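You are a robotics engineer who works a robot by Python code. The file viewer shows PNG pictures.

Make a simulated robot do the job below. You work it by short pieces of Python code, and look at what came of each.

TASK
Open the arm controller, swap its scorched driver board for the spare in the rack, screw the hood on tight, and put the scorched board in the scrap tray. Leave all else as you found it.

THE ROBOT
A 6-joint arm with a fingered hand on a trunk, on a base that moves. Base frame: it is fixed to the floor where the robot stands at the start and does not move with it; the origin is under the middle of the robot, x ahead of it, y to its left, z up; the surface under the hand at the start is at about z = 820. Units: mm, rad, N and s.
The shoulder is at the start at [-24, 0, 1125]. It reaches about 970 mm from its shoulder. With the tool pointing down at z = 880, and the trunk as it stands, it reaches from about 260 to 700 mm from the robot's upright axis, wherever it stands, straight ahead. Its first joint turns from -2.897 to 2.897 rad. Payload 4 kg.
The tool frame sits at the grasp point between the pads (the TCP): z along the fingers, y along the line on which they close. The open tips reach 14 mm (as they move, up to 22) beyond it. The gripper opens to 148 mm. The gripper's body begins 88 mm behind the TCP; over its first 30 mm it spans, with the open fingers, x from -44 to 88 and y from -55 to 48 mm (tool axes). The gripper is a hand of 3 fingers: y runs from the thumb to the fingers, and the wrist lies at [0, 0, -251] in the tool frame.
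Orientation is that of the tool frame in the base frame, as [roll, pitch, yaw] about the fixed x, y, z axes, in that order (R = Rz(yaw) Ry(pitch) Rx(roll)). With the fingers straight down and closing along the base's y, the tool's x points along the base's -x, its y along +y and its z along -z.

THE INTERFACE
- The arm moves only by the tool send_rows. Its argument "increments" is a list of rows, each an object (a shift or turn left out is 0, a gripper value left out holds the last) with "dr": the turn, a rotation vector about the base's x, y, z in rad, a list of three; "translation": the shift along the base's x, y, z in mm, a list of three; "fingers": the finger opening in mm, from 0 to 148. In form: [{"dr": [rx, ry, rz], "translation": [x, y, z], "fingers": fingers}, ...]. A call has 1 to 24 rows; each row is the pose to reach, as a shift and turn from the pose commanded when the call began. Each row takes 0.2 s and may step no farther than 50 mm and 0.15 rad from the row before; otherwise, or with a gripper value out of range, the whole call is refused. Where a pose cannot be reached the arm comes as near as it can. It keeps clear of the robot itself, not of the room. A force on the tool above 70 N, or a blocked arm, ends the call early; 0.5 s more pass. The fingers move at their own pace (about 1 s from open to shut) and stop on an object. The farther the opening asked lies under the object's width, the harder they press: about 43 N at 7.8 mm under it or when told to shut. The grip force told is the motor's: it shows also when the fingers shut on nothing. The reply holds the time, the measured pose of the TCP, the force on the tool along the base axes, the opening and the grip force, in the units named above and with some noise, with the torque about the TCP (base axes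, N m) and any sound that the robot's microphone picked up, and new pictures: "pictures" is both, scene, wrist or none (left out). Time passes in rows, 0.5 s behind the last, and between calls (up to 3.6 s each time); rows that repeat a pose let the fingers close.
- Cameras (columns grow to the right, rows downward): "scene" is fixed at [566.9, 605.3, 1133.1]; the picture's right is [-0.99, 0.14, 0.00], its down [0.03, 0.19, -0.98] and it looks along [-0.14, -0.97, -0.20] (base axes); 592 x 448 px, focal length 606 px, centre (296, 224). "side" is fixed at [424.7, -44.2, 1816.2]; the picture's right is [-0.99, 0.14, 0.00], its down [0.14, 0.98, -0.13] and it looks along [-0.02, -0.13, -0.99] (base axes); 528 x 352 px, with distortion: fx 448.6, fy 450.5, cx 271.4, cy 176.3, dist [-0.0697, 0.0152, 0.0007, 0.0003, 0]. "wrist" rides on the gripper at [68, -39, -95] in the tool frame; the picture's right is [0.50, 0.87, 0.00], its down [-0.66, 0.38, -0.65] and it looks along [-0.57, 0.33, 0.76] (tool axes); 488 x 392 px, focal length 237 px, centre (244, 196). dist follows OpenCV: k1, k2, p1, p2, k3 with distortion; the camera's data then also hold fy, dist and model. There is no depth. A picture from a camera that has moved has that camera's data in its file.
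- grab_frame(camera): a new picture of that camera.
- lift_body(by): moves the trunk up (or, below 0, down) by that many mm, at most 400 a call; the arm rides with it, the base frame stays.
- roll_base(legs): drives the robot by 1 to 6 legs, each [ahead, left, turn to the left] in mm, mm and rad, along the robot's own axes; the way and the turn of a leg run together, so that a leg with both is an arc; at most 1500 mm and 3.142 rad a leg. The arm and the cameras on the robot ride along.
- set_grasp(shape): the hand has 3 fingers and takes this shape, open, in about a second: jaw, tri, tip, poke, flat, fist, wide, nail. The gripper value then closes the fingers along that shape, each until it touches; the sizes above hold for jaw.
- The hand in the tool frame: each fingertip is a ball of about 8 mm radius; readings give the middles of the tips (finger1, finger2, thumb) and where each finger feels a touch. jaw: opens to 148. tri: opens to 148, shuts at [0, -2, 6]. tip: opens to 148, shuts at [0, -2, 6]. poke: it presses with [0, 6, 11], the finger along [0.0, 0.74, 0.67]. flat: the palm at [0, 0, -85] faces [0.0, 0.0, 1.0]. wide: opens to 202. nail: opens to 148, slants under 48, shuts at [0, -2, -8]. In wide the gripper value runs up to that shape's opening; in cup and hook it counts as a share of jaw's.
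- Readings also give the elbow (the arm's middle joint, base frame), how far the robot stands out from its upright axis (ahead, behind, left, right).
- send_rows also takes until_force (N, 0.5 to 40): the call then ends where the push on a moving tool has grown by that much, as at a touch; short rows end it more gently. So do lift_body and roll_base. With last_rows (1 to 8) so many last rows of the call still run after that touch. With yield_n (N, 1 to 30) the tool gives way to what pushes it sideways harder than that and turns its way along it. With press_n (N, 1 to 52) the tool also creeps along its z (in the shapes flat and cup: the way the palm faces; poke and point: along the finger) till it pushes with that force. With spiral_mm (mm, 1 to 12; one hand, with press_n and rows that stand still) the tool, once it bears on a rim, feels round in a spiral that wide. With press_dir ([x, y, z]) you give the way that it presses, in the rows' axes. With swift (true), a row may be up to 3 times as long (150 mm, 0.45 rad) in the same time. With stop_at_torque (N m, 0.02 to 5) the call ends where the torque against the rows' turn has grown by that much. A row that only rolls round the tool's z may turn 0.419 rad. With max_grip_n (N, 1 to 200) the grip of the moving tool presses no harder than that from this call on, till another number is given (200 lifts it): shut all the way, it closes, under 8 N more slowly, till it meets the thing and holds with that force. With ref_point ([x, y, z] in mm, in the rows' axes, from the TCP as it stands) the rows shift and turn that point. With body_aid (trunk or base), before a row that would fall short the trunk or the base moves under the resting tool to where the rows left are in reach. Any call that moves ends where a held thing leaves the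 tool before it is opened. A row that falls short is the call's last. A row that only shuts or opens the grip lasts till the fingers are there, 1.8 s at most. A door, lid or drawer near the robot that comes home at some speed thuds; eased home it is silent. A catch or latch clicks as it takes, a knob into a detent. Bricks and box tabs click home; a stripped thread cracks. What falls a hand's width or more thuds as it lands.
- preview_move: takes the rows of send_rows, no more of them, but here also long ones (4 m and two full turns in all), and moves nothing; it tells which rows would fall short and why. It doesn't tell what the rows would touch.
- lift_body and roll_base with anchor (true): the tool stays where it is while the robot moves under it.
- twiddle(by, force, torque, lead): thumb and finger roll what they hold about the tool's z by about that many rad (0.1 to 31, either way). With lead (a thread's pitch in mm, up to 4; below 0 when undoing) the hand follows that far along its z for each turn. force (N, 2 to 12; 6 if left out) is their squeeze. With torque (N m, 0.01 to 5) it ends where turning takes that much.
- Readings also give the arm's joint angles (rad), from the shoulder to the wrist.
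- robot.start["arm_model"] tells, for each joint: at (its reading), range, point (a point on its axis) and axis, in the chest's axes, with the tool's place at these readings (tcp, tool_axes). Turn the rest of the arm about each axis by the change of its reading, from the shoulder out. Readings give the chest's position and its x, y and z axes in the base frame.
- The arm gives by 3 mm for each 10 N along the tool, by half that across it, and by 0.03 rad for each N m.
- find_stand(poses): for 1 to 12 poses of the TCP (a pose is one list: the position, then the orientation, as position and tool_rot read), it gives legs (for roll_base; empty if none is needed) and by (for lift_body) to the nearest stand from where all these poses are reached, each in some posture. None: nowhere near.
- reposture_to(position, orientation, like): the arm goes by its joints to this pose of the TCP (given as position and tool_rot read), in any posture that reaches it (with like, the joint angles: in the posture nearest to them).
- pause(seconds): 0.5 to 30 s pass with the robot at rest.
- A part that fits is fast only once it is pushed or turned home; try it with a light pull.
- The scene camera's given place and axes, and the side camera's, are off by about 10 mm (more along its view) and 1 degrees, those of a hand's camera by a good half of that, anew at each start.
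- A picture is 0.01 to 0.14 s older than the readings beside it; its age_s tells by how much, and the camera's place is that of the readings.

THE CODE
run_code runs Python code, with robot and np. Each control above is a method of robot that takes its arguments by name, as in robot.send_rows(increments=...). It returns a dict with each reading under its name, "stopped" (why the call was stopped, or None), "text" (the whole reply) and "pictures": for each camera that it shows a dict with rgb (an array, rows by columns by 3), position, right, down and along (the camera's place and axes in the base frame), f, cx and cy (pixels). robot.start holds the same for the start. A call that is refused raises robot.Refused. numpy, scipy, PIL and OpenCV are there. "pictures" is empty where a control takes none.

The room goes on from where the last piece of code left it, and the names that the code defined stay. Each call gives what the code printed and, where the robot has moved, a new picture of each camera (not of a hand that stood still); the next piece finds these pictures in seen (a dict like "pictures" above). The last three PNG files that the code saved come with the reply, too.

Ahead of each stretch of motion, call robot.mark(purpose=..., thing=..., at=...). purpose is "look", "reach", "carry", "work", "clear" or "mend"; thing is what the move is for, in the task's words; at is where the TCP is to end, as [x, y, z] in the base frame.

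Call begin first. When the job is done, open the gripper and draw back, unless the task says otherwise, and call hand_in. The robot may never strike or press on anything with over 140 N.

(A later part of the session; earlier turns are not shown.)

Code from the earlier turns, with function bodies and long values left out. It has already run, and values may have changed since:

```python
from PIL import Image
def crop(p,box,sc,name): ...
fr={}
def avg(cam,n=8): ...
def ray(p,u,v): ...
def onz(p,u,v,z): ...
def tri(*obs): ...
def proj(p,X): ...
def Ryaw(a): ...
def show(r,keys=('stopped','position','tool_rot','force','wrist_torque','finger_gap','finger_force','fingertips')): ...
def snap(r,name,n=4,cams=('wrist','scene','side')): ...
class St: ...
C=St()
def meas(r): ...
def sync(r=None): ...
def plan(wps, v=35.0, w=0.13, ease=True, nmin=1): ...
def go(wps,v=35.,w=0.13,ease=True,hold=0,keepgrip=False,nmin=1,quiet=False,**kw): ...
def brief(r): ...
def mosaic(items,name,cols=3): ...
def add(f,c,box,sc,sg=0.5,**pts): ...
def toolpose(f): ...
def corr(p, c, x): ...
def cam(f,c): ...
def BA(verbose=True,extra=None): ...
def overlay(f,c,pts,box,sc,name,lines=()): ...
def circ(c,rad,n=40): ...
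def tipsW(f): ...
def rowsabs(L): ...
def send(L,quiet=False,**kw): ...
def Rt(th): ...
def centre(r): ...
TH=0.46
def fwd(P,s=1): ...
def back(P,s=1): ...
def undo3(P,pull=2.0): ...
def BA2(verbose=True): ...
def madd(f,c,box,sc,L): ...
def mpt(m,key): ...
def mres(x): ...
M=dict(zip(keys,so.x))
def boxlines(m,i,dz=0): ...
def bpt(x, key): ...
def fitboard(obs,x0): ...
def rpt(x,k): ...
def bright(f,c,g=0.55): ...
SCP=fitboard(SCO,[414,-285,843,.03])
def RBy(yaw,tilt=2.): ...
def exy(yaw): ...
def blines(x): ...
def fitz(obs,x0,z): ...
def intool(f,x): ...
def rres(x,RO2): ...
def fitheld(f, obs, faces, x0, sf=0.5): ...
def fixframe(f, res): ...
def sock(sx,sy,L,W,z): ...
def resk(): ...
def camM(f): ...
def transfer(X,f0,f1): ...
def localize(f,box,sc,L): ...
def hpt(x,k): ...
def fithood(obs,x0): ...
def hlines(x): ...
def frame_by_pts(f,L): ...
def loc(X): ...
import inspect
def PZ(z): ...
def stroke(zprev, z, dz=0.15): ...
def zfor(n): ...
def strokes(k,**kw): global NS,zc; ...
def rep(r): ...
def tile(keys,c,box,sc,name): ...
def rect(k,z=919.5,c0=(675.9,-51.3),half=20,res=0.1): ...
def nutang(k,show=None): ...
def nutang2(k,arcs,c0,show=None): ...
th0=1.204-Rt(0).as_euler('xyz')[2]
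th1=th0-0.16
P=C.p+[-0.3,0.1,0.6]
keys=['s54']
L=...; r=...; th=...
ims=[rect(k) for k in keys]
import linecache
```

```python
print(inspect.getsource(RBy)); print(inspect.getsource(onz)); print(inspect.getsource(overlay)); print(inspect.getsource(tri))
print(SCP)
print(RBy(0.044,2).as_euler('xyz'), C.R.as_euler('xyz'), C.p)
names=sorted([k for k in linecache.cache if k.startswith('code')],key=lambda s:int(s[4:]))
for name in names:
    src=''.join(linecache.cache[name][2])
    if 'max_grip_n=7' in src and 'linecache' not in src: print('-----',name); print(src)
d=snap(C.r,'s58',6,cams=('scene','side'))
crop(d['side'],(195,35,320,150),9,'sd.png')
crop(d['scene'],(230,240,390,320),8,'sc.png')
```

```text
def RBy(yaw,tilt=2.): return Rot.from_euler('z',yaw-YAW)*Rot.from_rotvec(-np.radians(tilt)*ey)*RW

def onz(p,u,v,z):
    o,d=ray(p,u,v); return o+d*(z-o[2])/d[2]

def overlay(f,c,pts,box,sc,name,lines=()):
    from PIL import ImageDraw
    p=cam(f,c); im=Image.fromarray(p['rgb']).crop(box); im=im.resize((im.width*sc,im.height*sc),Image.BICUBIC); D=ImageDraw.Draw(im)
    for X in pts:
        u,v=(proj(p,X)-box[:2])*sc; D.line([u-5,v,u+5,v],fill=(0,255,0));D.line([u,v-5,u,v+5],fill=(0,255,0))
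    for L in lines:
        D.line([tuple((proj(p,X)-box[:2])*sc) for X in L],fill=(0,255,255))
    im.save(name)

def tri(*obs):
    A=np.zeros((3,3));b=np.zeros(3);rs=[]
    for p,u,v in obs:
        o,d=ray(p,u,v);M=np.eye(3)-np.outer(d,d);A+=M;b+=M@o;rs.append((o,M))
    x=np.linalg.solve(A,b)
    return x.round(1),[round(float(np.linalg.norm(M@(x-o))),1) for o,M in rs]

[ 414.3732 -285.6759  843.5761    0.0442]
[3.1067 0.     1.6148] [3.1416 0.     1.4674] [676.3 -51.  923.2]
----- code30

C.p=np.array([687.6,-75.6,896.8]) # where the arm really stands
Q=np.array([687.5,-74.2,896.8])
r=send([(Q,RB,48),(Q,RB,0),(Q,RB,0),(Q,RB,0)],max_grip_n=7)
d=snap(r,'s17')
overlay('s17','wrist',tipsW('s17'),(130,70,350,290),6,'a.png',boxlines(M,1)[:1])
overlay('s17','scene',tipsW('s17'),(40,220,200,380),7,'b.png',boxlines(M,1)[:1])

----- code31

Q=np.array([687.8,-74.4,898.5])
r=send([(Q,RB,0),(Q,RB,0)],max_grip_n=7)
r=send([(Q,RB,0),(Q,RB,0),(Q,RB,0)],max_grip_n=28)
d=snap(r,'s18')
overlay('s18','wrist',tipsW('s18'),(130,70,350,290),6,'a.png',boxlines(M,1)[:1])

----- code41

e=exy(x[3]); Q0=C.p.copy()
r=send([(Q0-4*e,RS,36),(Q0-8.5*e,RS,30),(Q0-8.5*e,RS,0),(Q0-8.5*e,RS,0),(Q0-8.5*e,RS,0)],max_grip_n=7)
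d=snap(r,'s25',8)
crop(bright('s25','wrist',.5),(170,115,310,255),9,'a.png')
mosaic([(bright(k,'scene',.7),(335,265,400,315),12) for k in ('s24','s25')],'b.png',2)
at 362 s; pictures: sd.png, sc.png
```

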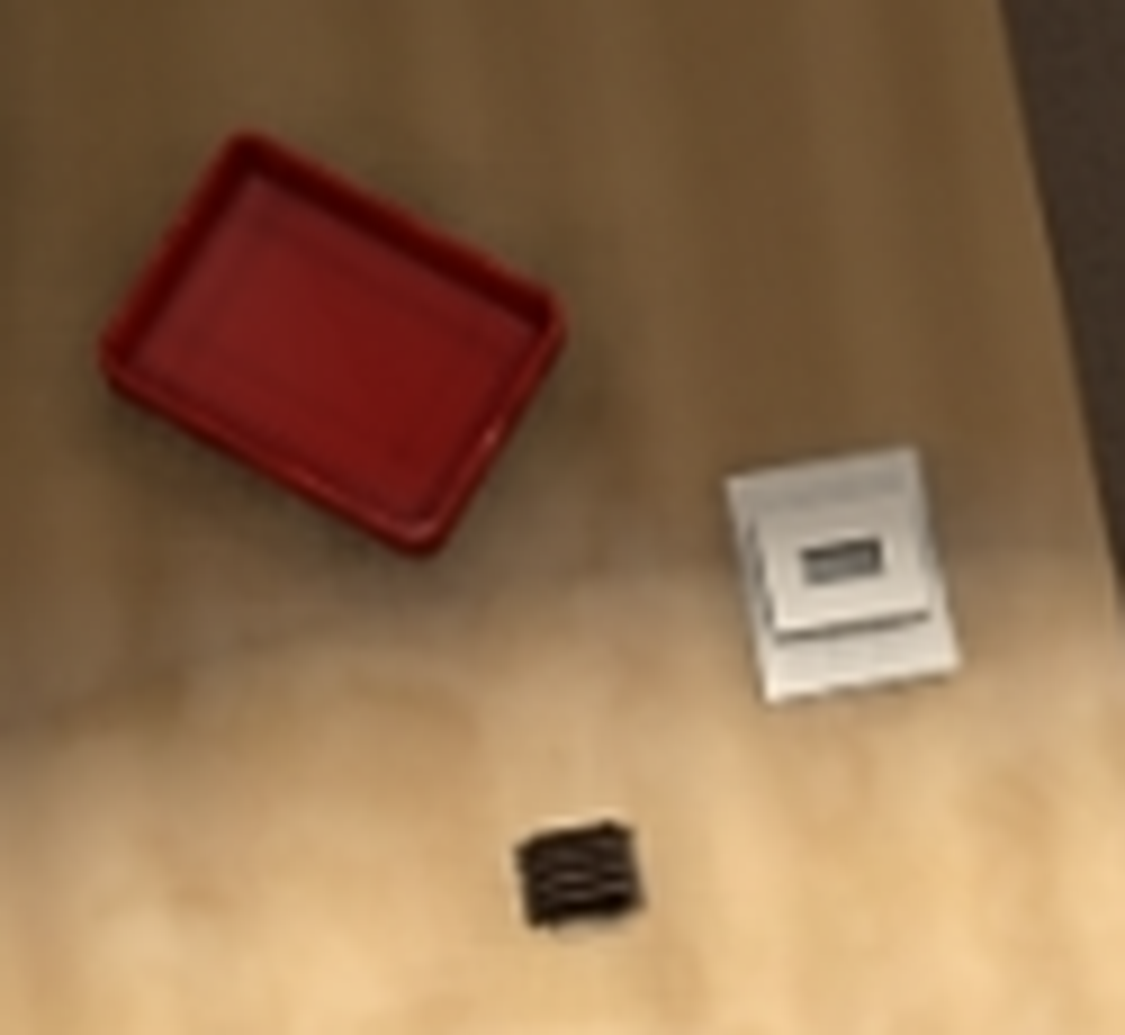

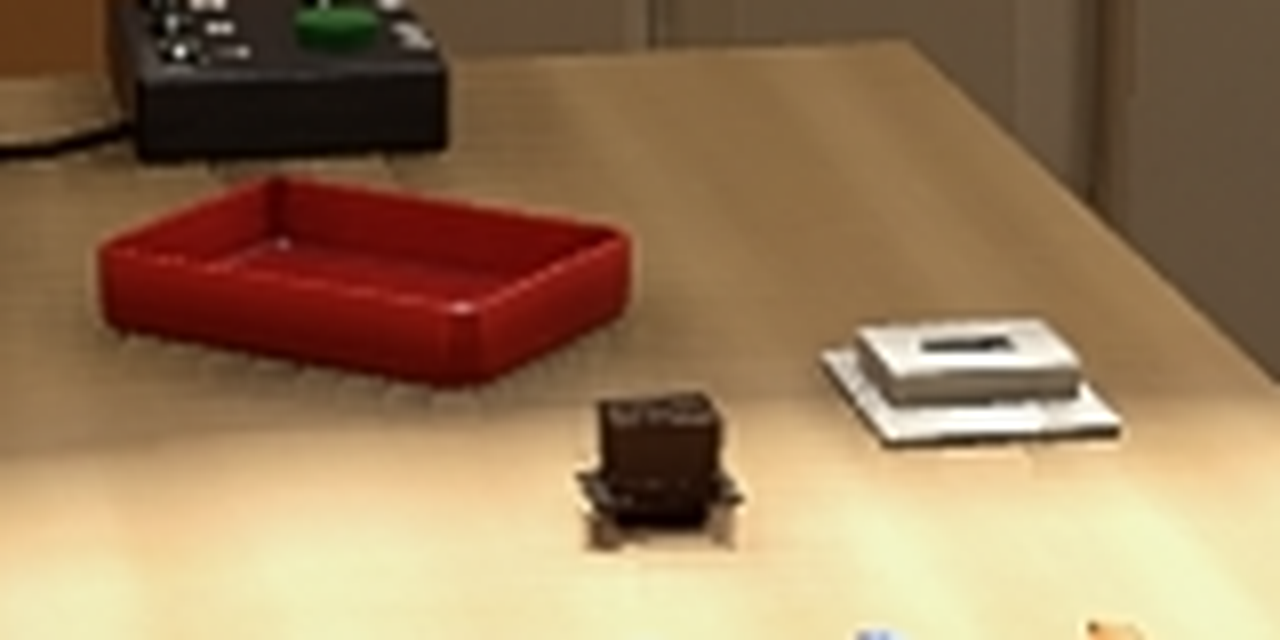

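```python
sd=cam('s58','side'); sc=cam('s58','scene')
def S_(u,v): return (sd,195+u/9,35+v/9)
def C_(u,v): return (sc,230+u/8,240+v/8)
TC=[]
for a,b in (((245,130),(278,178)),((567,308),(628,232)),((422,556),(462,306)),((100,362),(100,248))):
    x,e=tri(S_(*a),C_(*b)); print(x,e); TC.append(x)
TC=np.array(TC); print(TC.mean(0), [np.linalg.norm(TC[i]-TC[(i+1)%4]).round(1) for i in range(4)], np.degrees(np.arctan2(*(TC[0]-TC[1])[[1,0]])))
print('board top',tri(S_(578,865),C_(660,410)))
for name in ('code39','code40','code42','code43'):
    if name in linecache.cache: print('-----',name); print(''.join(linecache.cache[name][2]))
for k in ('s23','s24','s25','s26','s27'):
    print(k, ' | '.join(l for l in fr[k]['r']['text'].split('\n') if not l.startswith(('joint','elbow','trunk','robot x','stands','chest'))))
```

```text
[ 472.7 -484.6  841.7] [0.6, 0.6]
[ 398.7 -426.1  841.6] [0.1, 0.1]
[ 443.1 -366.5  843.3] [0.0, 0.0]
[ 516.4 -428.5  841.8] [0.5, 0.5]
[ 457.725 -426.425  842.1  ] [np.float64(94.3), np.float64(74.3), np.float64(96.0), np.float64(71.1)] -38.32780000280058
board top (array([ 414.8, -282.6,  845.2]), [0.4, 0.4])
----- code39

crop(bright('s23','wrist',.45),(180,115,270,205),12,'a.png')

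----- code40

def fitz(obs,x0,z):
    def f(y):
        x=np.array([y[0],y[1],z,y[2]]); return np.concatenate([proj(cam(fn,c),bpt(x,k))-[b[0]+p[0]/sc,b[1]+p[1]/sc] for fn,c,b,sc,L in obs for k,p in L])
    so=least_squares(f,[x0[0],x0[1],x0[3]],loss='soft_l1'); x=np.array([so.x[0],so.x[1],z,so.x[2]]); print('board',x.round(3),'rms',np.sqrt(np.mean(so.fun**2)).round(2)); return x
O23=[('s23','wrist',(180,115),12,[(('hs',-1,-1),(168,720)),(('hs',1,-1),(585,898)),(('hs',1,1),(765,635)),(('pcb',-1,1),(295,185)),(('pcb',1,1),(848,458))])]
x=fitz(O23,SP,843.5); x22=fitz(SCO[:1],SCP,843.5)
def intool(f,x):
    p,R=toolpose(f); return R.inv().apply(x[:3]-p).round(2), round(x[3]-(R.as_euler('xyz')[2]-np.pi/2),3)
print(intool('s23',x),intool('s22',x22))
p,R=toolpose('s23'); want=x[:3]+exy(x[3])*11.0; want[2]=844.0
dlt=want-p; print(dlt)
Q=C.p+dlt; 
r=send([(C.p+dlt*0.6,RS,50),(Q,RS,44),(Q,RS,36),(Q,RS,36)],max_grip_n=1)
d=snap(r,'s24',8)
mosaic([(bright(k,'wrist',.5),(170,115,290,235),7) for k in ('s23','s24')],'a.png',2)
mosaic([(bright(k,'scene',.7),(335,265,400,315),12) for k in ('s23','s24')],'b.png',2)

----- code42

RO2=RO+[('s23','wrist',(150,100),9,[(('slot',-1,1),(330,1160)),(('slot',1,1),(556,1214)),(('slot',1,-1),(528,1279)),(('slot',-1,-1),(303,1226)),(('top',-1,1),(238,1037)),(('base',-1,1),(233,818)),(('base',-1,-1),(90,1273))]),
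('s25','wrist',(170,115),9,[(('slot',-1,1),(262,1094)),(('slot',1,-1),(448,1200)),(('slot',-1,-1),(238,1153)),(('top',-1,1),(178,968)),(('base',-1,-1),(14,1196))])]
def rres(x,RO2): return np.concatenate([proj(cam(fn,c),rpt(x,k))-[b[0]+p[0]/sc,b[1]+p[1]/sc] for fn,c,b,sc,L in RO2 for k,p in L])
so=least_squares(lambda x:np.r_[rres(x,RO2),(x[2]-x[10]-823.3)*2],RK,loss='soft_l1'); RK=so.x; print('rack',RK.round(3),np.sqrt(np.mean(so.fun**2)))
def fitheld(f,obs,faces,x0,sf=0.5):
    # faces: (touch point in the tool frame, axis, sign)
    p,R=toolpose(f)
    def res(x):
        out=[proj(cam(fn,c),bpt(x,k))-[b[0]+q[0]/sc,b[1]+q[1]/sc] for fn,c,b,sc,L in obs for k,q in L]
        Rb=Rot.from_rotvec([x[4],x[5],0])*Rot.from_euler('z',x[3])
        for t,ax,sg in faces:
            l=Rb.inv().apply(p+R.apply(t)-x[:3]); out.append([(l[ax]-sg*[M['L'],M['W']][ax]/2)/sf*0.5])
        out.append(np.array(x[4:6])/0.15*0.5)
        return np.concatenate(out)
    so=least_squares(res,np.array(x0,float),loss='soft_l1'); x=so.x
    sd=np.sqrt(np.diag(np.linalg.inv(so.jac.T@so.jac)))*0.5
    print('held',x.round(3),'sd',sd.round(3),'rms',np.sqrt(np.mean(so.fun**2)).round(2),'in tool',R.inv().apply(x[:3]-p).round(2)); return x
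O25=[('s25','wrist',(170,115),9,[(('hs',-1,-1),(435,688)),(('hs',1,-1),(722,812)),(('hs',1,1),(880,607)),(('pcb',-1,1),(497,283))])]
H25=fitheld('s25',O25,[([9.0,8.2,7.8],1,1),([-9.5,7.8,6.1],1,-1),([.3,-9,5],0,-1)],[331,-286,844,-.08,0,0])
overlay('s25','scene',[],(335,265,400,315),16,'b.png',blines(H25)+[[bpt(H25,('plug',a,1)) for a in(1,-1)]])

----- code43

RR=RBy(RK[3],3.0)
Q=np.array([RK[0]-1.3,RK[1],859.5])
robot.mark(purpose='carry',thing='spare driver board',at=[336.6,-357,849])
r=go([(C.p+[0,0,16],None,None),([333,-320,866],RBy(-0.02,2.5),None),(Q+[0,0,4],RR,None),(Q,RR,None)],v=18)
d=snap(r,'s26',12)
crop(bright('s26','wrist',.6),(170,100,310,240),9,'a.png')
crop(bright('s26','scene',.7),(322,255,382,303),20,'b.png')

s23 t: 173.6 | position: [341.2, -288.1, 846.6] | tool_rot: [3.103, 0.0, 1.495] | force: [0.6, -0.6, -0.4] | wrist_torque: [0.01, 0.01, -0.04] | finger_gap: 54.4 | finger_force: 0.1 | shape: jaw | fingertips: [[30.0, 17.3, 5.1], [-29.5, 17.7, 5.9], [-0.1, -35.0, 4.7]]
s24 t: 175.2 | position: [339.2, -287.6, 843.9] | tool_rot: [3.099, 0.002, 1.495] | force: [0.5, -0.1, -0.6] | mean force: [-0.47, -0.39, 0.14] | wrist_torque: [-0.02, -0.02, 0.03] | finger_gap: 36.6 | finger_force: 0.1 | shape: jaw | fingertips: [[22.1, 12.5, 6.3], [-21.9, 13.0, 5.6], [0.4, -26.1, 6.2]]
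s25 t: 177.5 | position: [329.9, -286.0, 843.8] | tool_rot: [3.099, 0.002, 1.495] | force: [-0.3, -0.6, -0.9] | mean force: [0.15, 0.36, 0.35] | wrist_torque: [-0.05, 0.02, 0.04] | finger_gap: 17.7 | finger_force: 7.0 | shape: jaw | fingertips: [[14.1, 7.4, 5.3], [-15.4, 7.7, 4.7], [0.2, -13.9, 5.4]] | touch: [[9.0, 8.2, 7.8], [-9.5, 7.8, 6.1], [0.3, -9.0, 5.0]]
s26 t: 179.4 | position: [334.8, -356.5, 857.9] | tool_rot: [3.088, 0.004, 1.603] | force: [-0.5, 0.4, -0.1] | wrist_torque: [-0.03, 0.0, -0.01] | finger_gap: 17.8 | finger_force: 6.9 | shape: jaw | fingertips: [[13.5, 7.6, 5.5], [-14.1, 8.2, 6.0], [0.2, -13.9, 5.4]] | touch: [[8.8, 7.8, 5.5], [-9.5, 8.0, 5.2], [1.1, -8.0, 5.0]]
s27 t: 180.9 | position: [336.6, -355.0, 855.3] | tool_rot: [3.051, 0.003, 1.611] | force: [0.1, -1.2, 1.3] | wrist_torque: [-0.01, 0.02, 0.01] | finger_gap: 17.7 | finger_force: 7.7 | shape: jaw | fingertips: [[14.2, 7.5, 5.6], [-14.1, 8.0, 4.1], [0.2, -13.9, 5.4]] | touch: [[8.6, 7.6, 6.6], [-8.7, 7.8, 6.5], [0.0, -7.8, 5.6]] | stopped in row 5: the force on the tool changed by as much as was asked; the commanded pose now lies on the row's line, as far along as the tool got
at 362 s; pictures: none, as the robot has not moved
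```

```python
robot.mark(purpose='clear',thing='thumb nut of the hood',at=[672,-55,950])
P=C.p.copy(); R0=C.R
r=send([(P,R0,38),(P+[0,0,8],R0,40)],quiet=True)
robot.mark(purpose='reach',thing='scorched driver board',at=[413.5,-285.7,845])
RS2=RBy(SCP[3],2)
r=go([(P+[-3,-2,26],R0,44),([630,-92,958],None,46),([428,-273,892],RS2,46),([413.6,-285.5,872],RS2,46)],v=34)
d=snap(r,'s59',8)
print(M)
overlay('s59','wrist',tipsW('s59'),(160,90,320,250),7,'a.png',blines(np.r_[SCP,0,0]))
crop(bright('s59','wrist',.5),(190,110,290,210),11,'b.png')
tile(['s2','s59'],'scene',(50,270,170,410),6,'t.png')
```

```text
t: 366.8 | position: [411.1, -284.6, 873.4] | tool_rot: [3.107, 0.001, 1.612] | force: [0.5, 0.2, -0.5] | wrist_torque: [0.03, 0.03, 0.02] | finger_gap: 45.8 | finger_force: 0.0 | fingertips: [[27.5, 16.3, 6.3], [-26.0, 16.0, 6.1], [0.0, -31.3, 5.8]] | joints allow a turn about the tool's z of: [3.84, -2.094]
{'cx': np.float64(675.6667200026525), 'cy': np.float64(-51.42086014350314), 'yaw': np.float64(0.036393729384478324), 'a': np.float64(23.158784689287856), 'b': np.float64(54.848948745461755), 'L': np.float64(21.752206877727474), 'W': np.float64(17.92287341863548), 'zt': np.float64(897.7374620949955), 'PL': np.float64(28.72616304017208), 'PW': np.float64(21.467330878030452), 'zp': np.float64(882.42842530825), 'SL': np.float64(24.063240144925786), 'SW': np.float64(11.874781913548219), 'zg': np.float64(872.4950284672472), 'GL': np.float64(48.0579284833969), 'GW': np.float64(141.87093836682095), 'zs': np.float64(921.3212176283666)}
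at 367 s; pictures: scene, wrist, side, a.png, b.png, t.png
```

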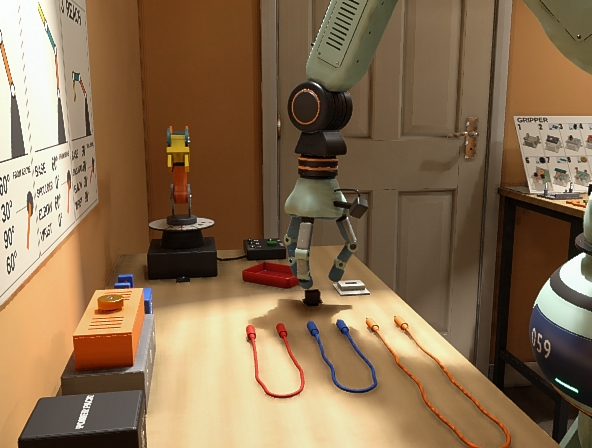

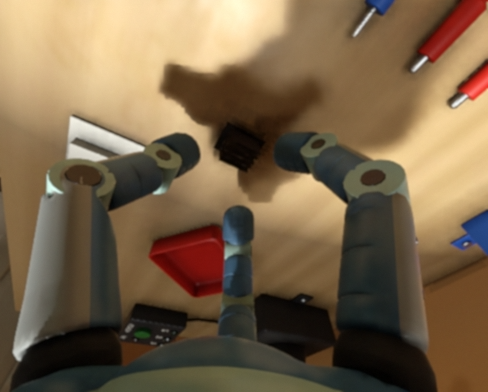

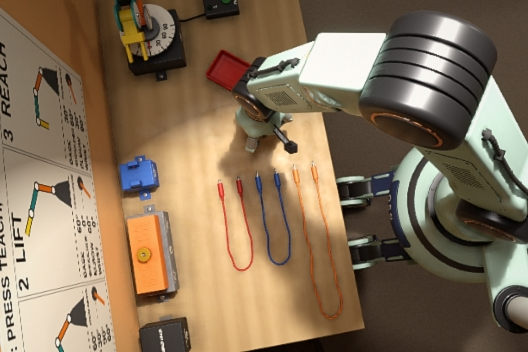

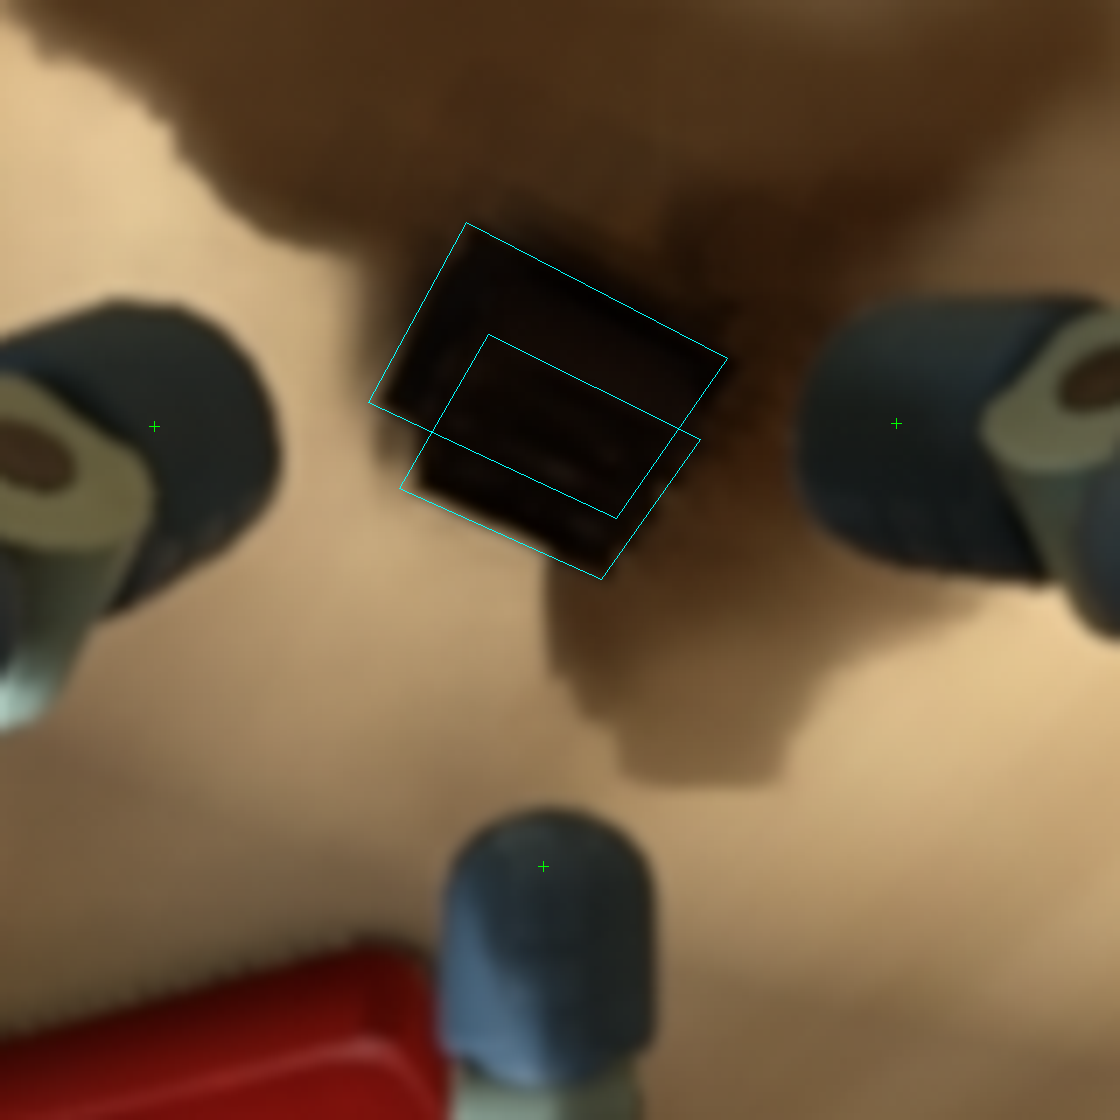

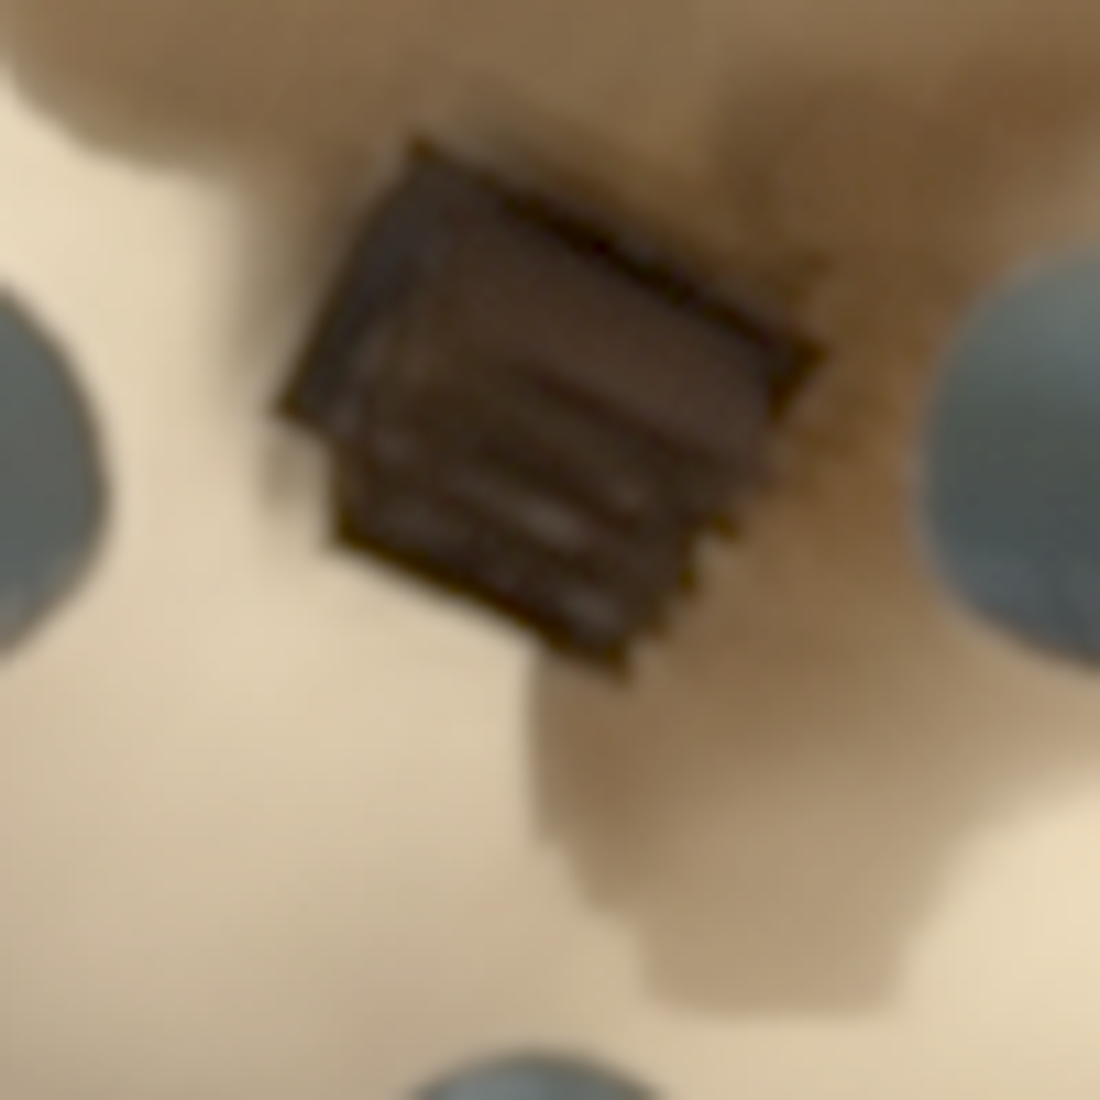

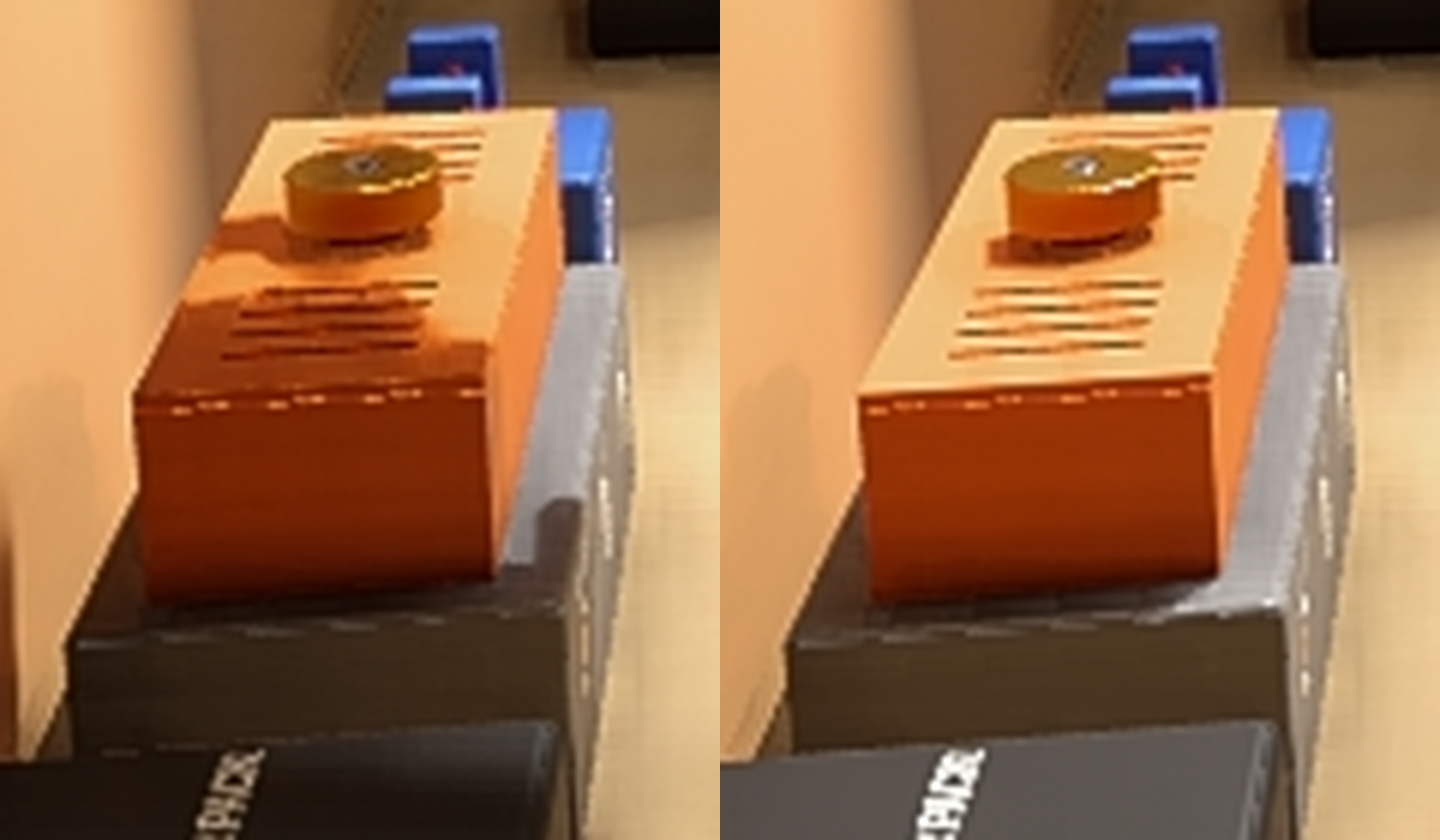

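```python
C.p=np.array([411.1,-284.6,873.4])
Q=np.array([413.6,-285.6,844.9])
robot.mark(purpose='reach',thing='scorched driver board',at=Q.tolist())
r=send([(Q+[-1,0.4,19],RS2,44),(Q+[0,0,8],RS2,42),(Q+[0,0,2],RS2,38),(Q,RS2,34),(Q,RS2,0),(Q,RS2,0),(Q,RS2,0)],max_grip_n=7)
d=snap(r,'s60',6)
crop(bright('s60','wrist',.5),(170,115,310,255),8,'a.png')
crop(bright('s60','scene',.7),(275,255,355,320),13,'b.png')
```

```text
t: 369.1 | position: [416.7, -288.3, 843.4] | tool_rot: [3.108, -0.001, 1.612] | force: [-0.6, -0.6, 1.2] | mean force: [-0.08, 0.24, 0.06] | wrist_torque: [0.02, 0.0, 0.05] | finger_gap: 21.3 | finger_force: 7.0 | fingertips: [[15.0, 7.9, 5.5], [-14.6, 7.1, 5.3], [0.2, -17.8, 4.5]] | touch: [[10.5, 7.1, 6.8], [-8.7, 8.7, 7.0], [-0.5, -12.5, 5.0]] | joints allow a turn about the tool's z of: [3.84, -2.094]
at 369 s; pictures: scene, wrist, side, a.png, b.png
```

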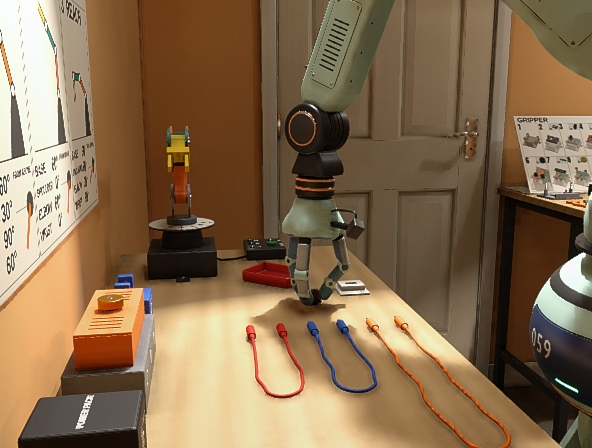

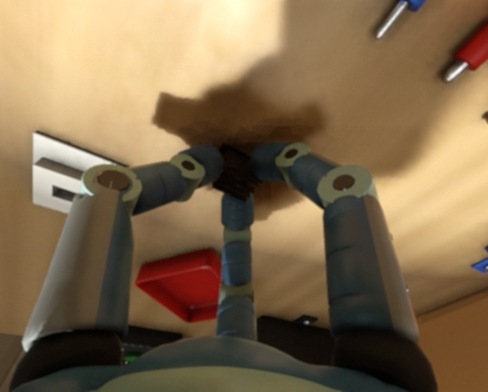

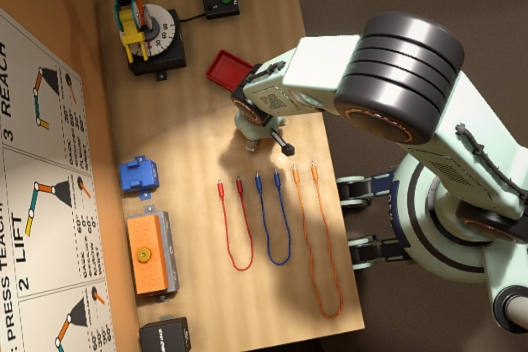

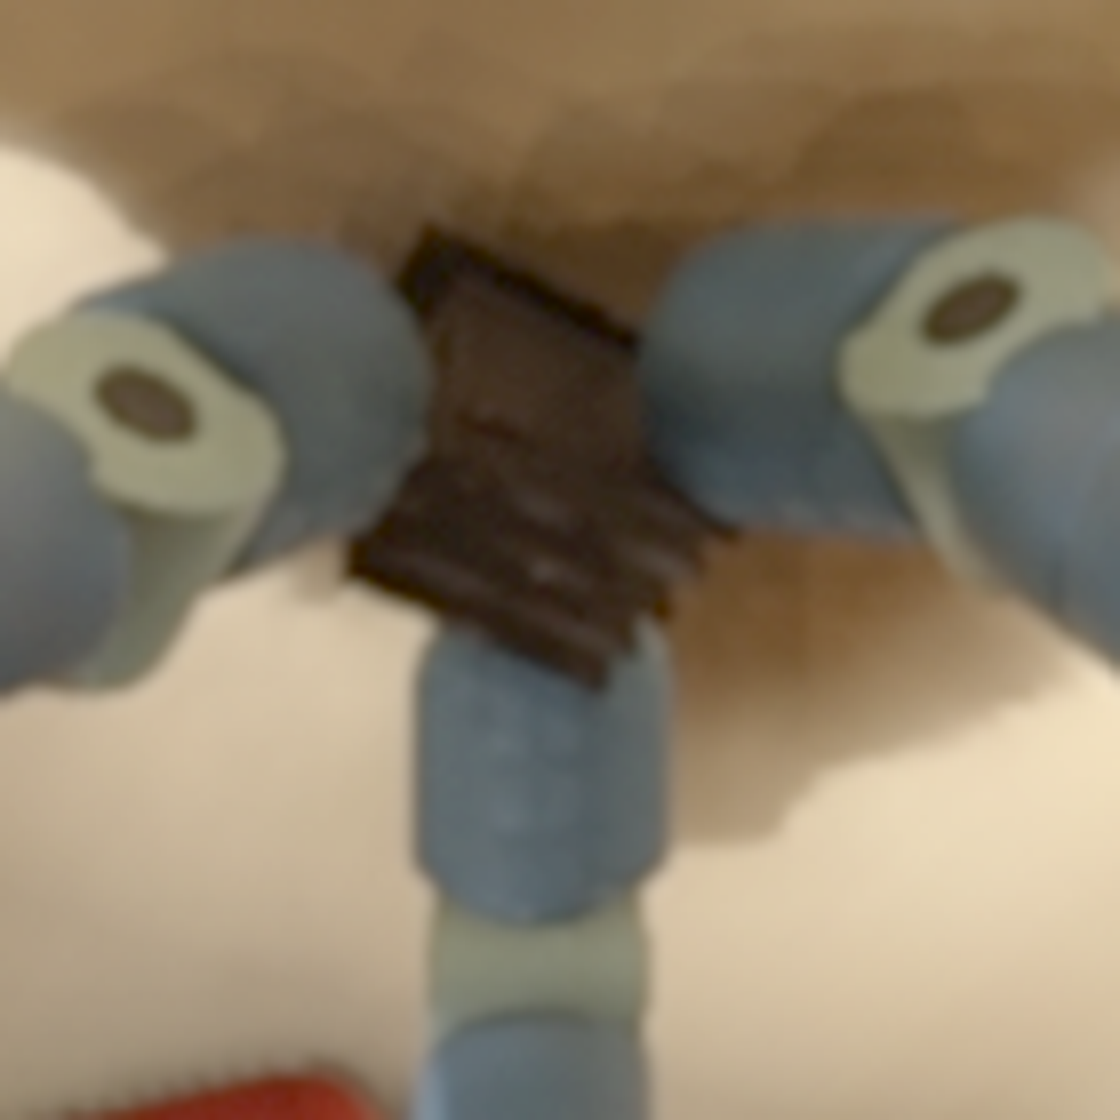

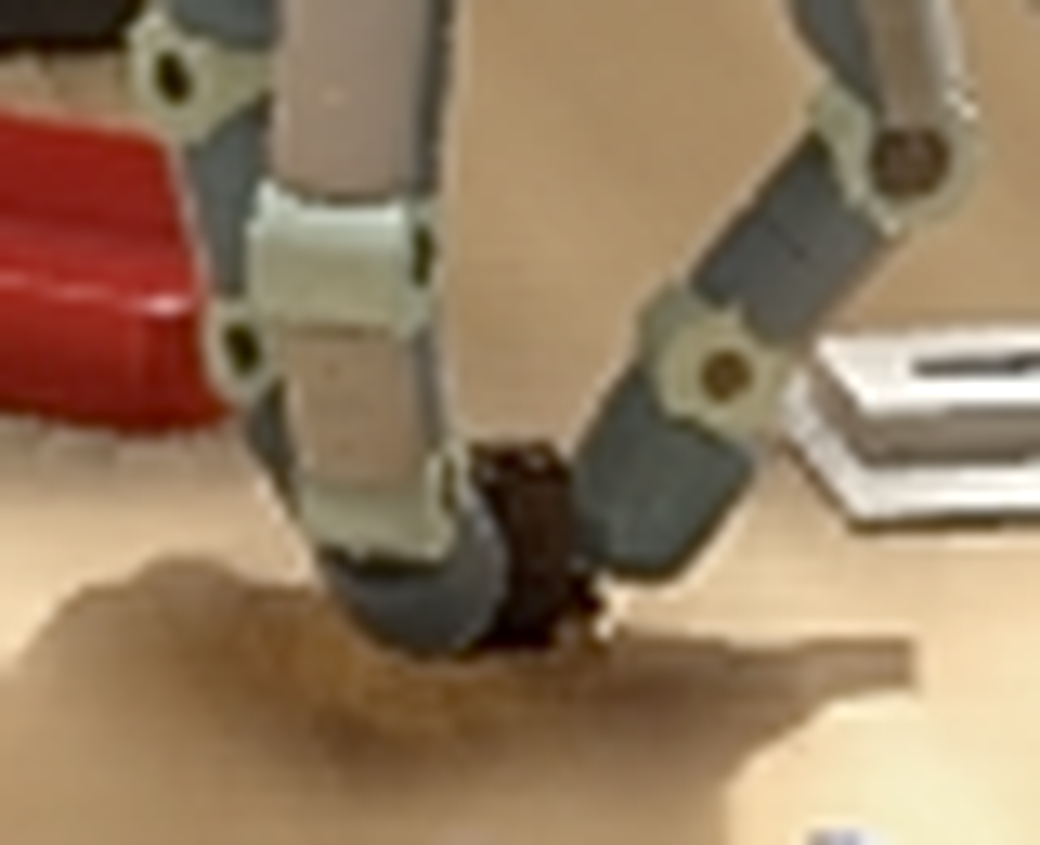

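```python
C.p=np.array([415.3,-287.0,844.0])
RT_=RBy(SCP[3]-0.22,1.5)
T=np.array([454.5,-430.5,864.])
robot.mark(purpose='carry',thing='scorched driver board',at=[454.5,-430.5,846.5])
r=go([(C.p+[0,-2,20],None,None),([423,-318,884],RBy(SCP[3]-0.05,2),None),([451,-418,884],RT_,None),(T,RT_,None)],v=22)
d=snap(r,'s61',6)
overlay('s61','wrist',tipsW('s61'),(100,40,380,300),4,'a.png',[list(TC)+[TC[0]]])
overlay('s61','scene',tipsW('s61'),(225,215,335,300),10,'b.png',[list(TC)+[TC[0]]])
```

```text
t: 371.7 | position: [457.0, -431.1, 863.0] | tool_rot: [3.116, 0.004, 1.392] | force: [0.3, -0.4, 0.3] | wrist_torque: [0.02, 0.0, 0.01] | finger_gap: 21.2 | finger_force: 7.5 | fingertips: [[15.0, 7.9, 5.5], [-14.6, 7.1, 5.3], [0.1, -17.5, 5.1]] | touch: [[10.4, 7.6, 5.8], [-9.1, 8.1, 5.6], [-0.5, -12.1, 5.1]] | joints allow a turn about the tool's z of: [3.665, -2.269]
at 372 s; pictures: scene, wrist, side, a.png, b.png
```

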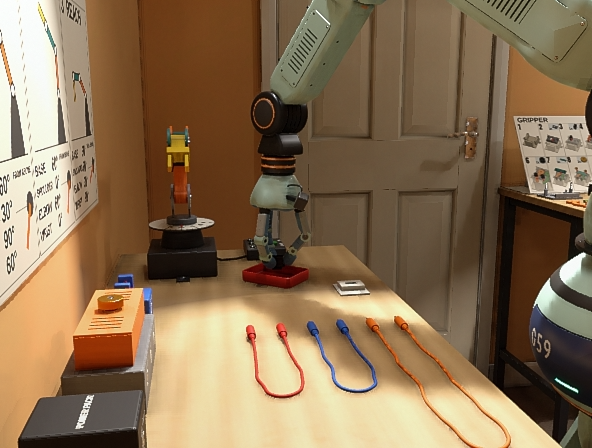

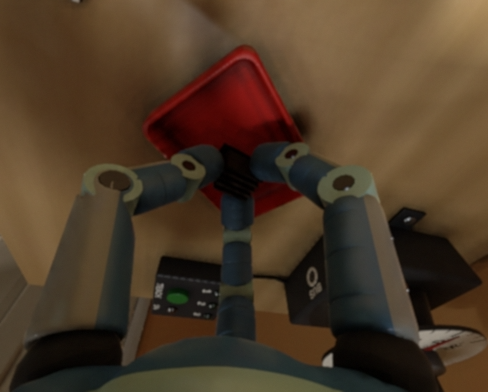

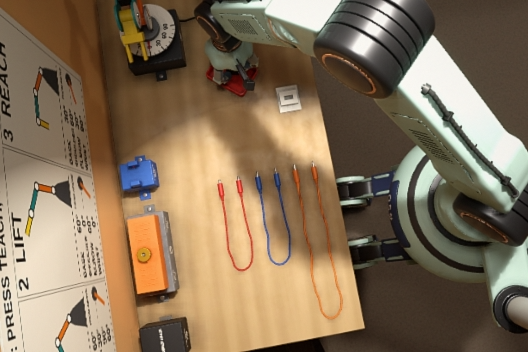

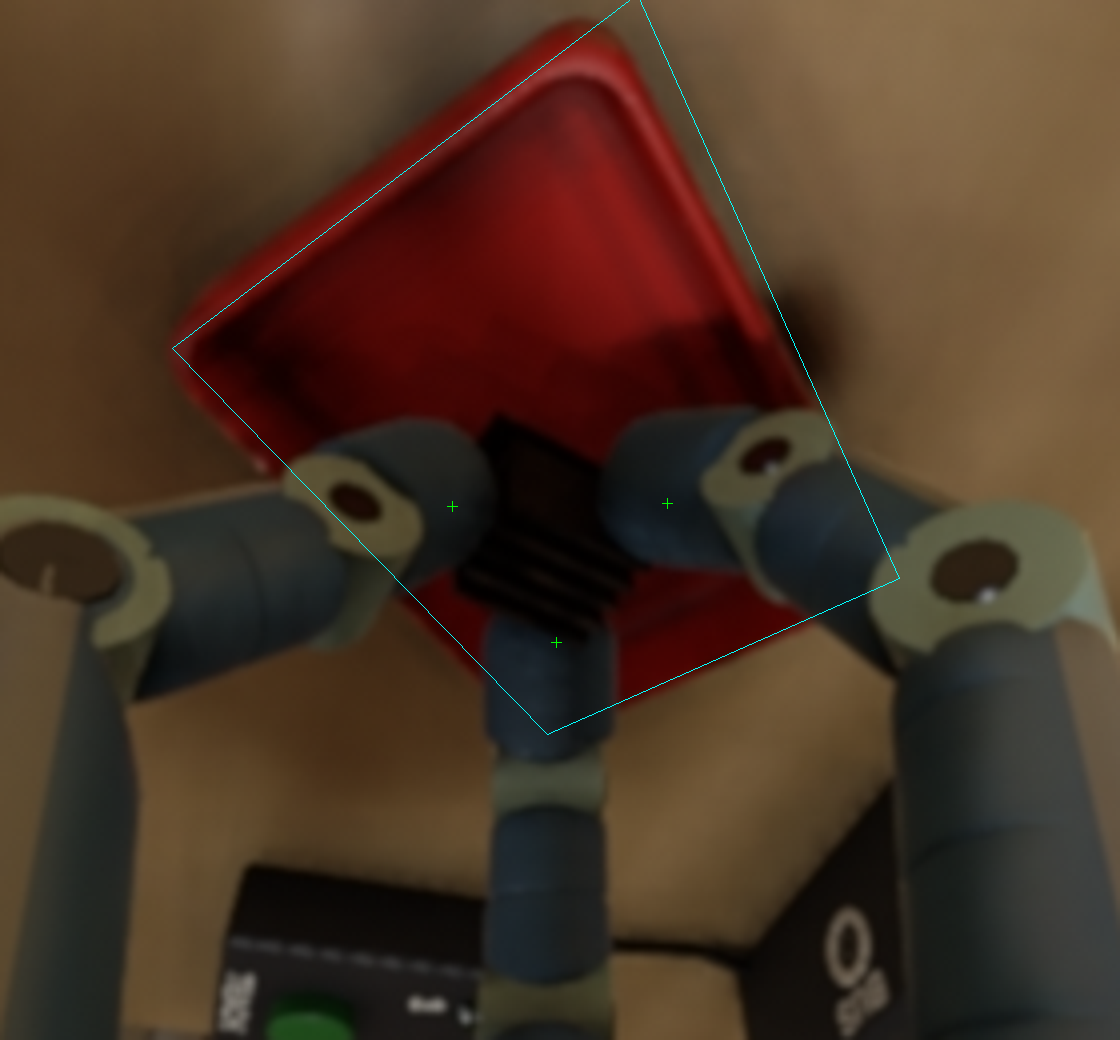

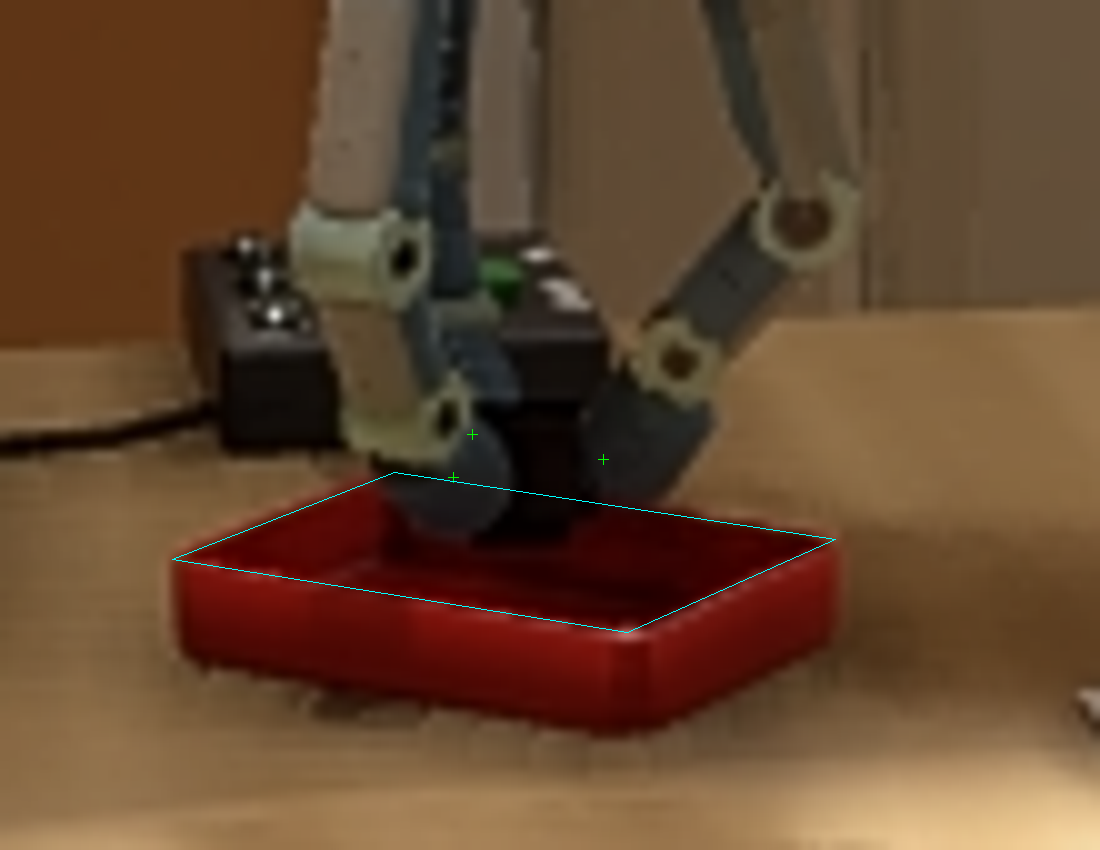

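```python
w=cam('s61','wrist')
def W_(u,v): return (w,100+u/4,40+v/4)
for z in (838,840,842): print(z,onz(*W_(585,62),z).round(1),onz(*W_(178,355),z).round(1),onz(*W_(790,385),z).round(1),onz(*W_(440,635),z).round(1),onz(*W_(720,670),z).round(1))
print(tri(W_(585,62),S_(422,556),C_(462,306)), tri(W_(178,355),S_(567,308),C_(628,232)))
```

```text
838 [ 440.5 -375.4  838. ] [ 398.6 -429.   838. ] [ 483.3 -404.4  838. ] [ 447.1 -469.3  838. ] [ 499. -461.  838.]
840 [ 440.3 -375.   840. ] [ 399.  -427.8  840. ] [ 482.5 -403.6  840. ] [ 446.8 -467.5  840. ] [ 497.9 -459.3  840. ]
842 [ 440.1 -374.7  842. ] [ 399.5 -426.6  842. ] [ 481.6 -402.8  842. ] [ 446.5 -465.7  842. ] [ 496.8 -457.6  842. ]
(array([ 441.9, -371.3,  841. ]), [3.9, 4.1, 1.0]) (array([ 398.9, -426.5,  841.5]), [0.6, 0.5, 0.2])
at 372 s; pictures: none, as the robot has not moved
```

```python
P=C.p+[-2.0,-2.6,0]
L=[(np.array([C.p[0]-1.2,C.p[1]-1.6,859.]),RT_,None)]+[(np.array([P[0],P[1],z]),RT_,None) for z in (854.5,851,849,847.5,846.2,845,844,843,842)]
r=send(L,until_force=2.0)
d=snap(r,'s62',6)
crop(bright('s62','wrist',.6),(110,50,370,290),4,'a.png')
crop(bright('s62','scene',.7),(225,215,335,300),10,'b.png')
```

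```text
t: 373.7 | position: [451.9, -433.3, 845.8] | tool_rot: [3.112, -0.001, 1.389] | force: [0.4, 0.0, 0.9] | wrist_torque: [0.02, 0.0, 0.03] | finger_gap: 20.9 | finger_force: 7.8 | fingertips: [[15.0, 7.9, 5.5], [-14.6, 7.1, 5.3], [0.1, -17.5, 5.1]] | touch: [[10.4, 8.6, 6.3], [-8.4, 8.0, 6.8], [-0.3, -10.7, 5.4]] | joints allow a turn about the tool's z of: [3.665, -2.269] | stopped in row 7: the force on the tool changed by as much as was asked; the commanded pose now lies on the row's line, as far along as the tool got
at 374 s; pictures: scene, wrist, side, a.png, b.png
```

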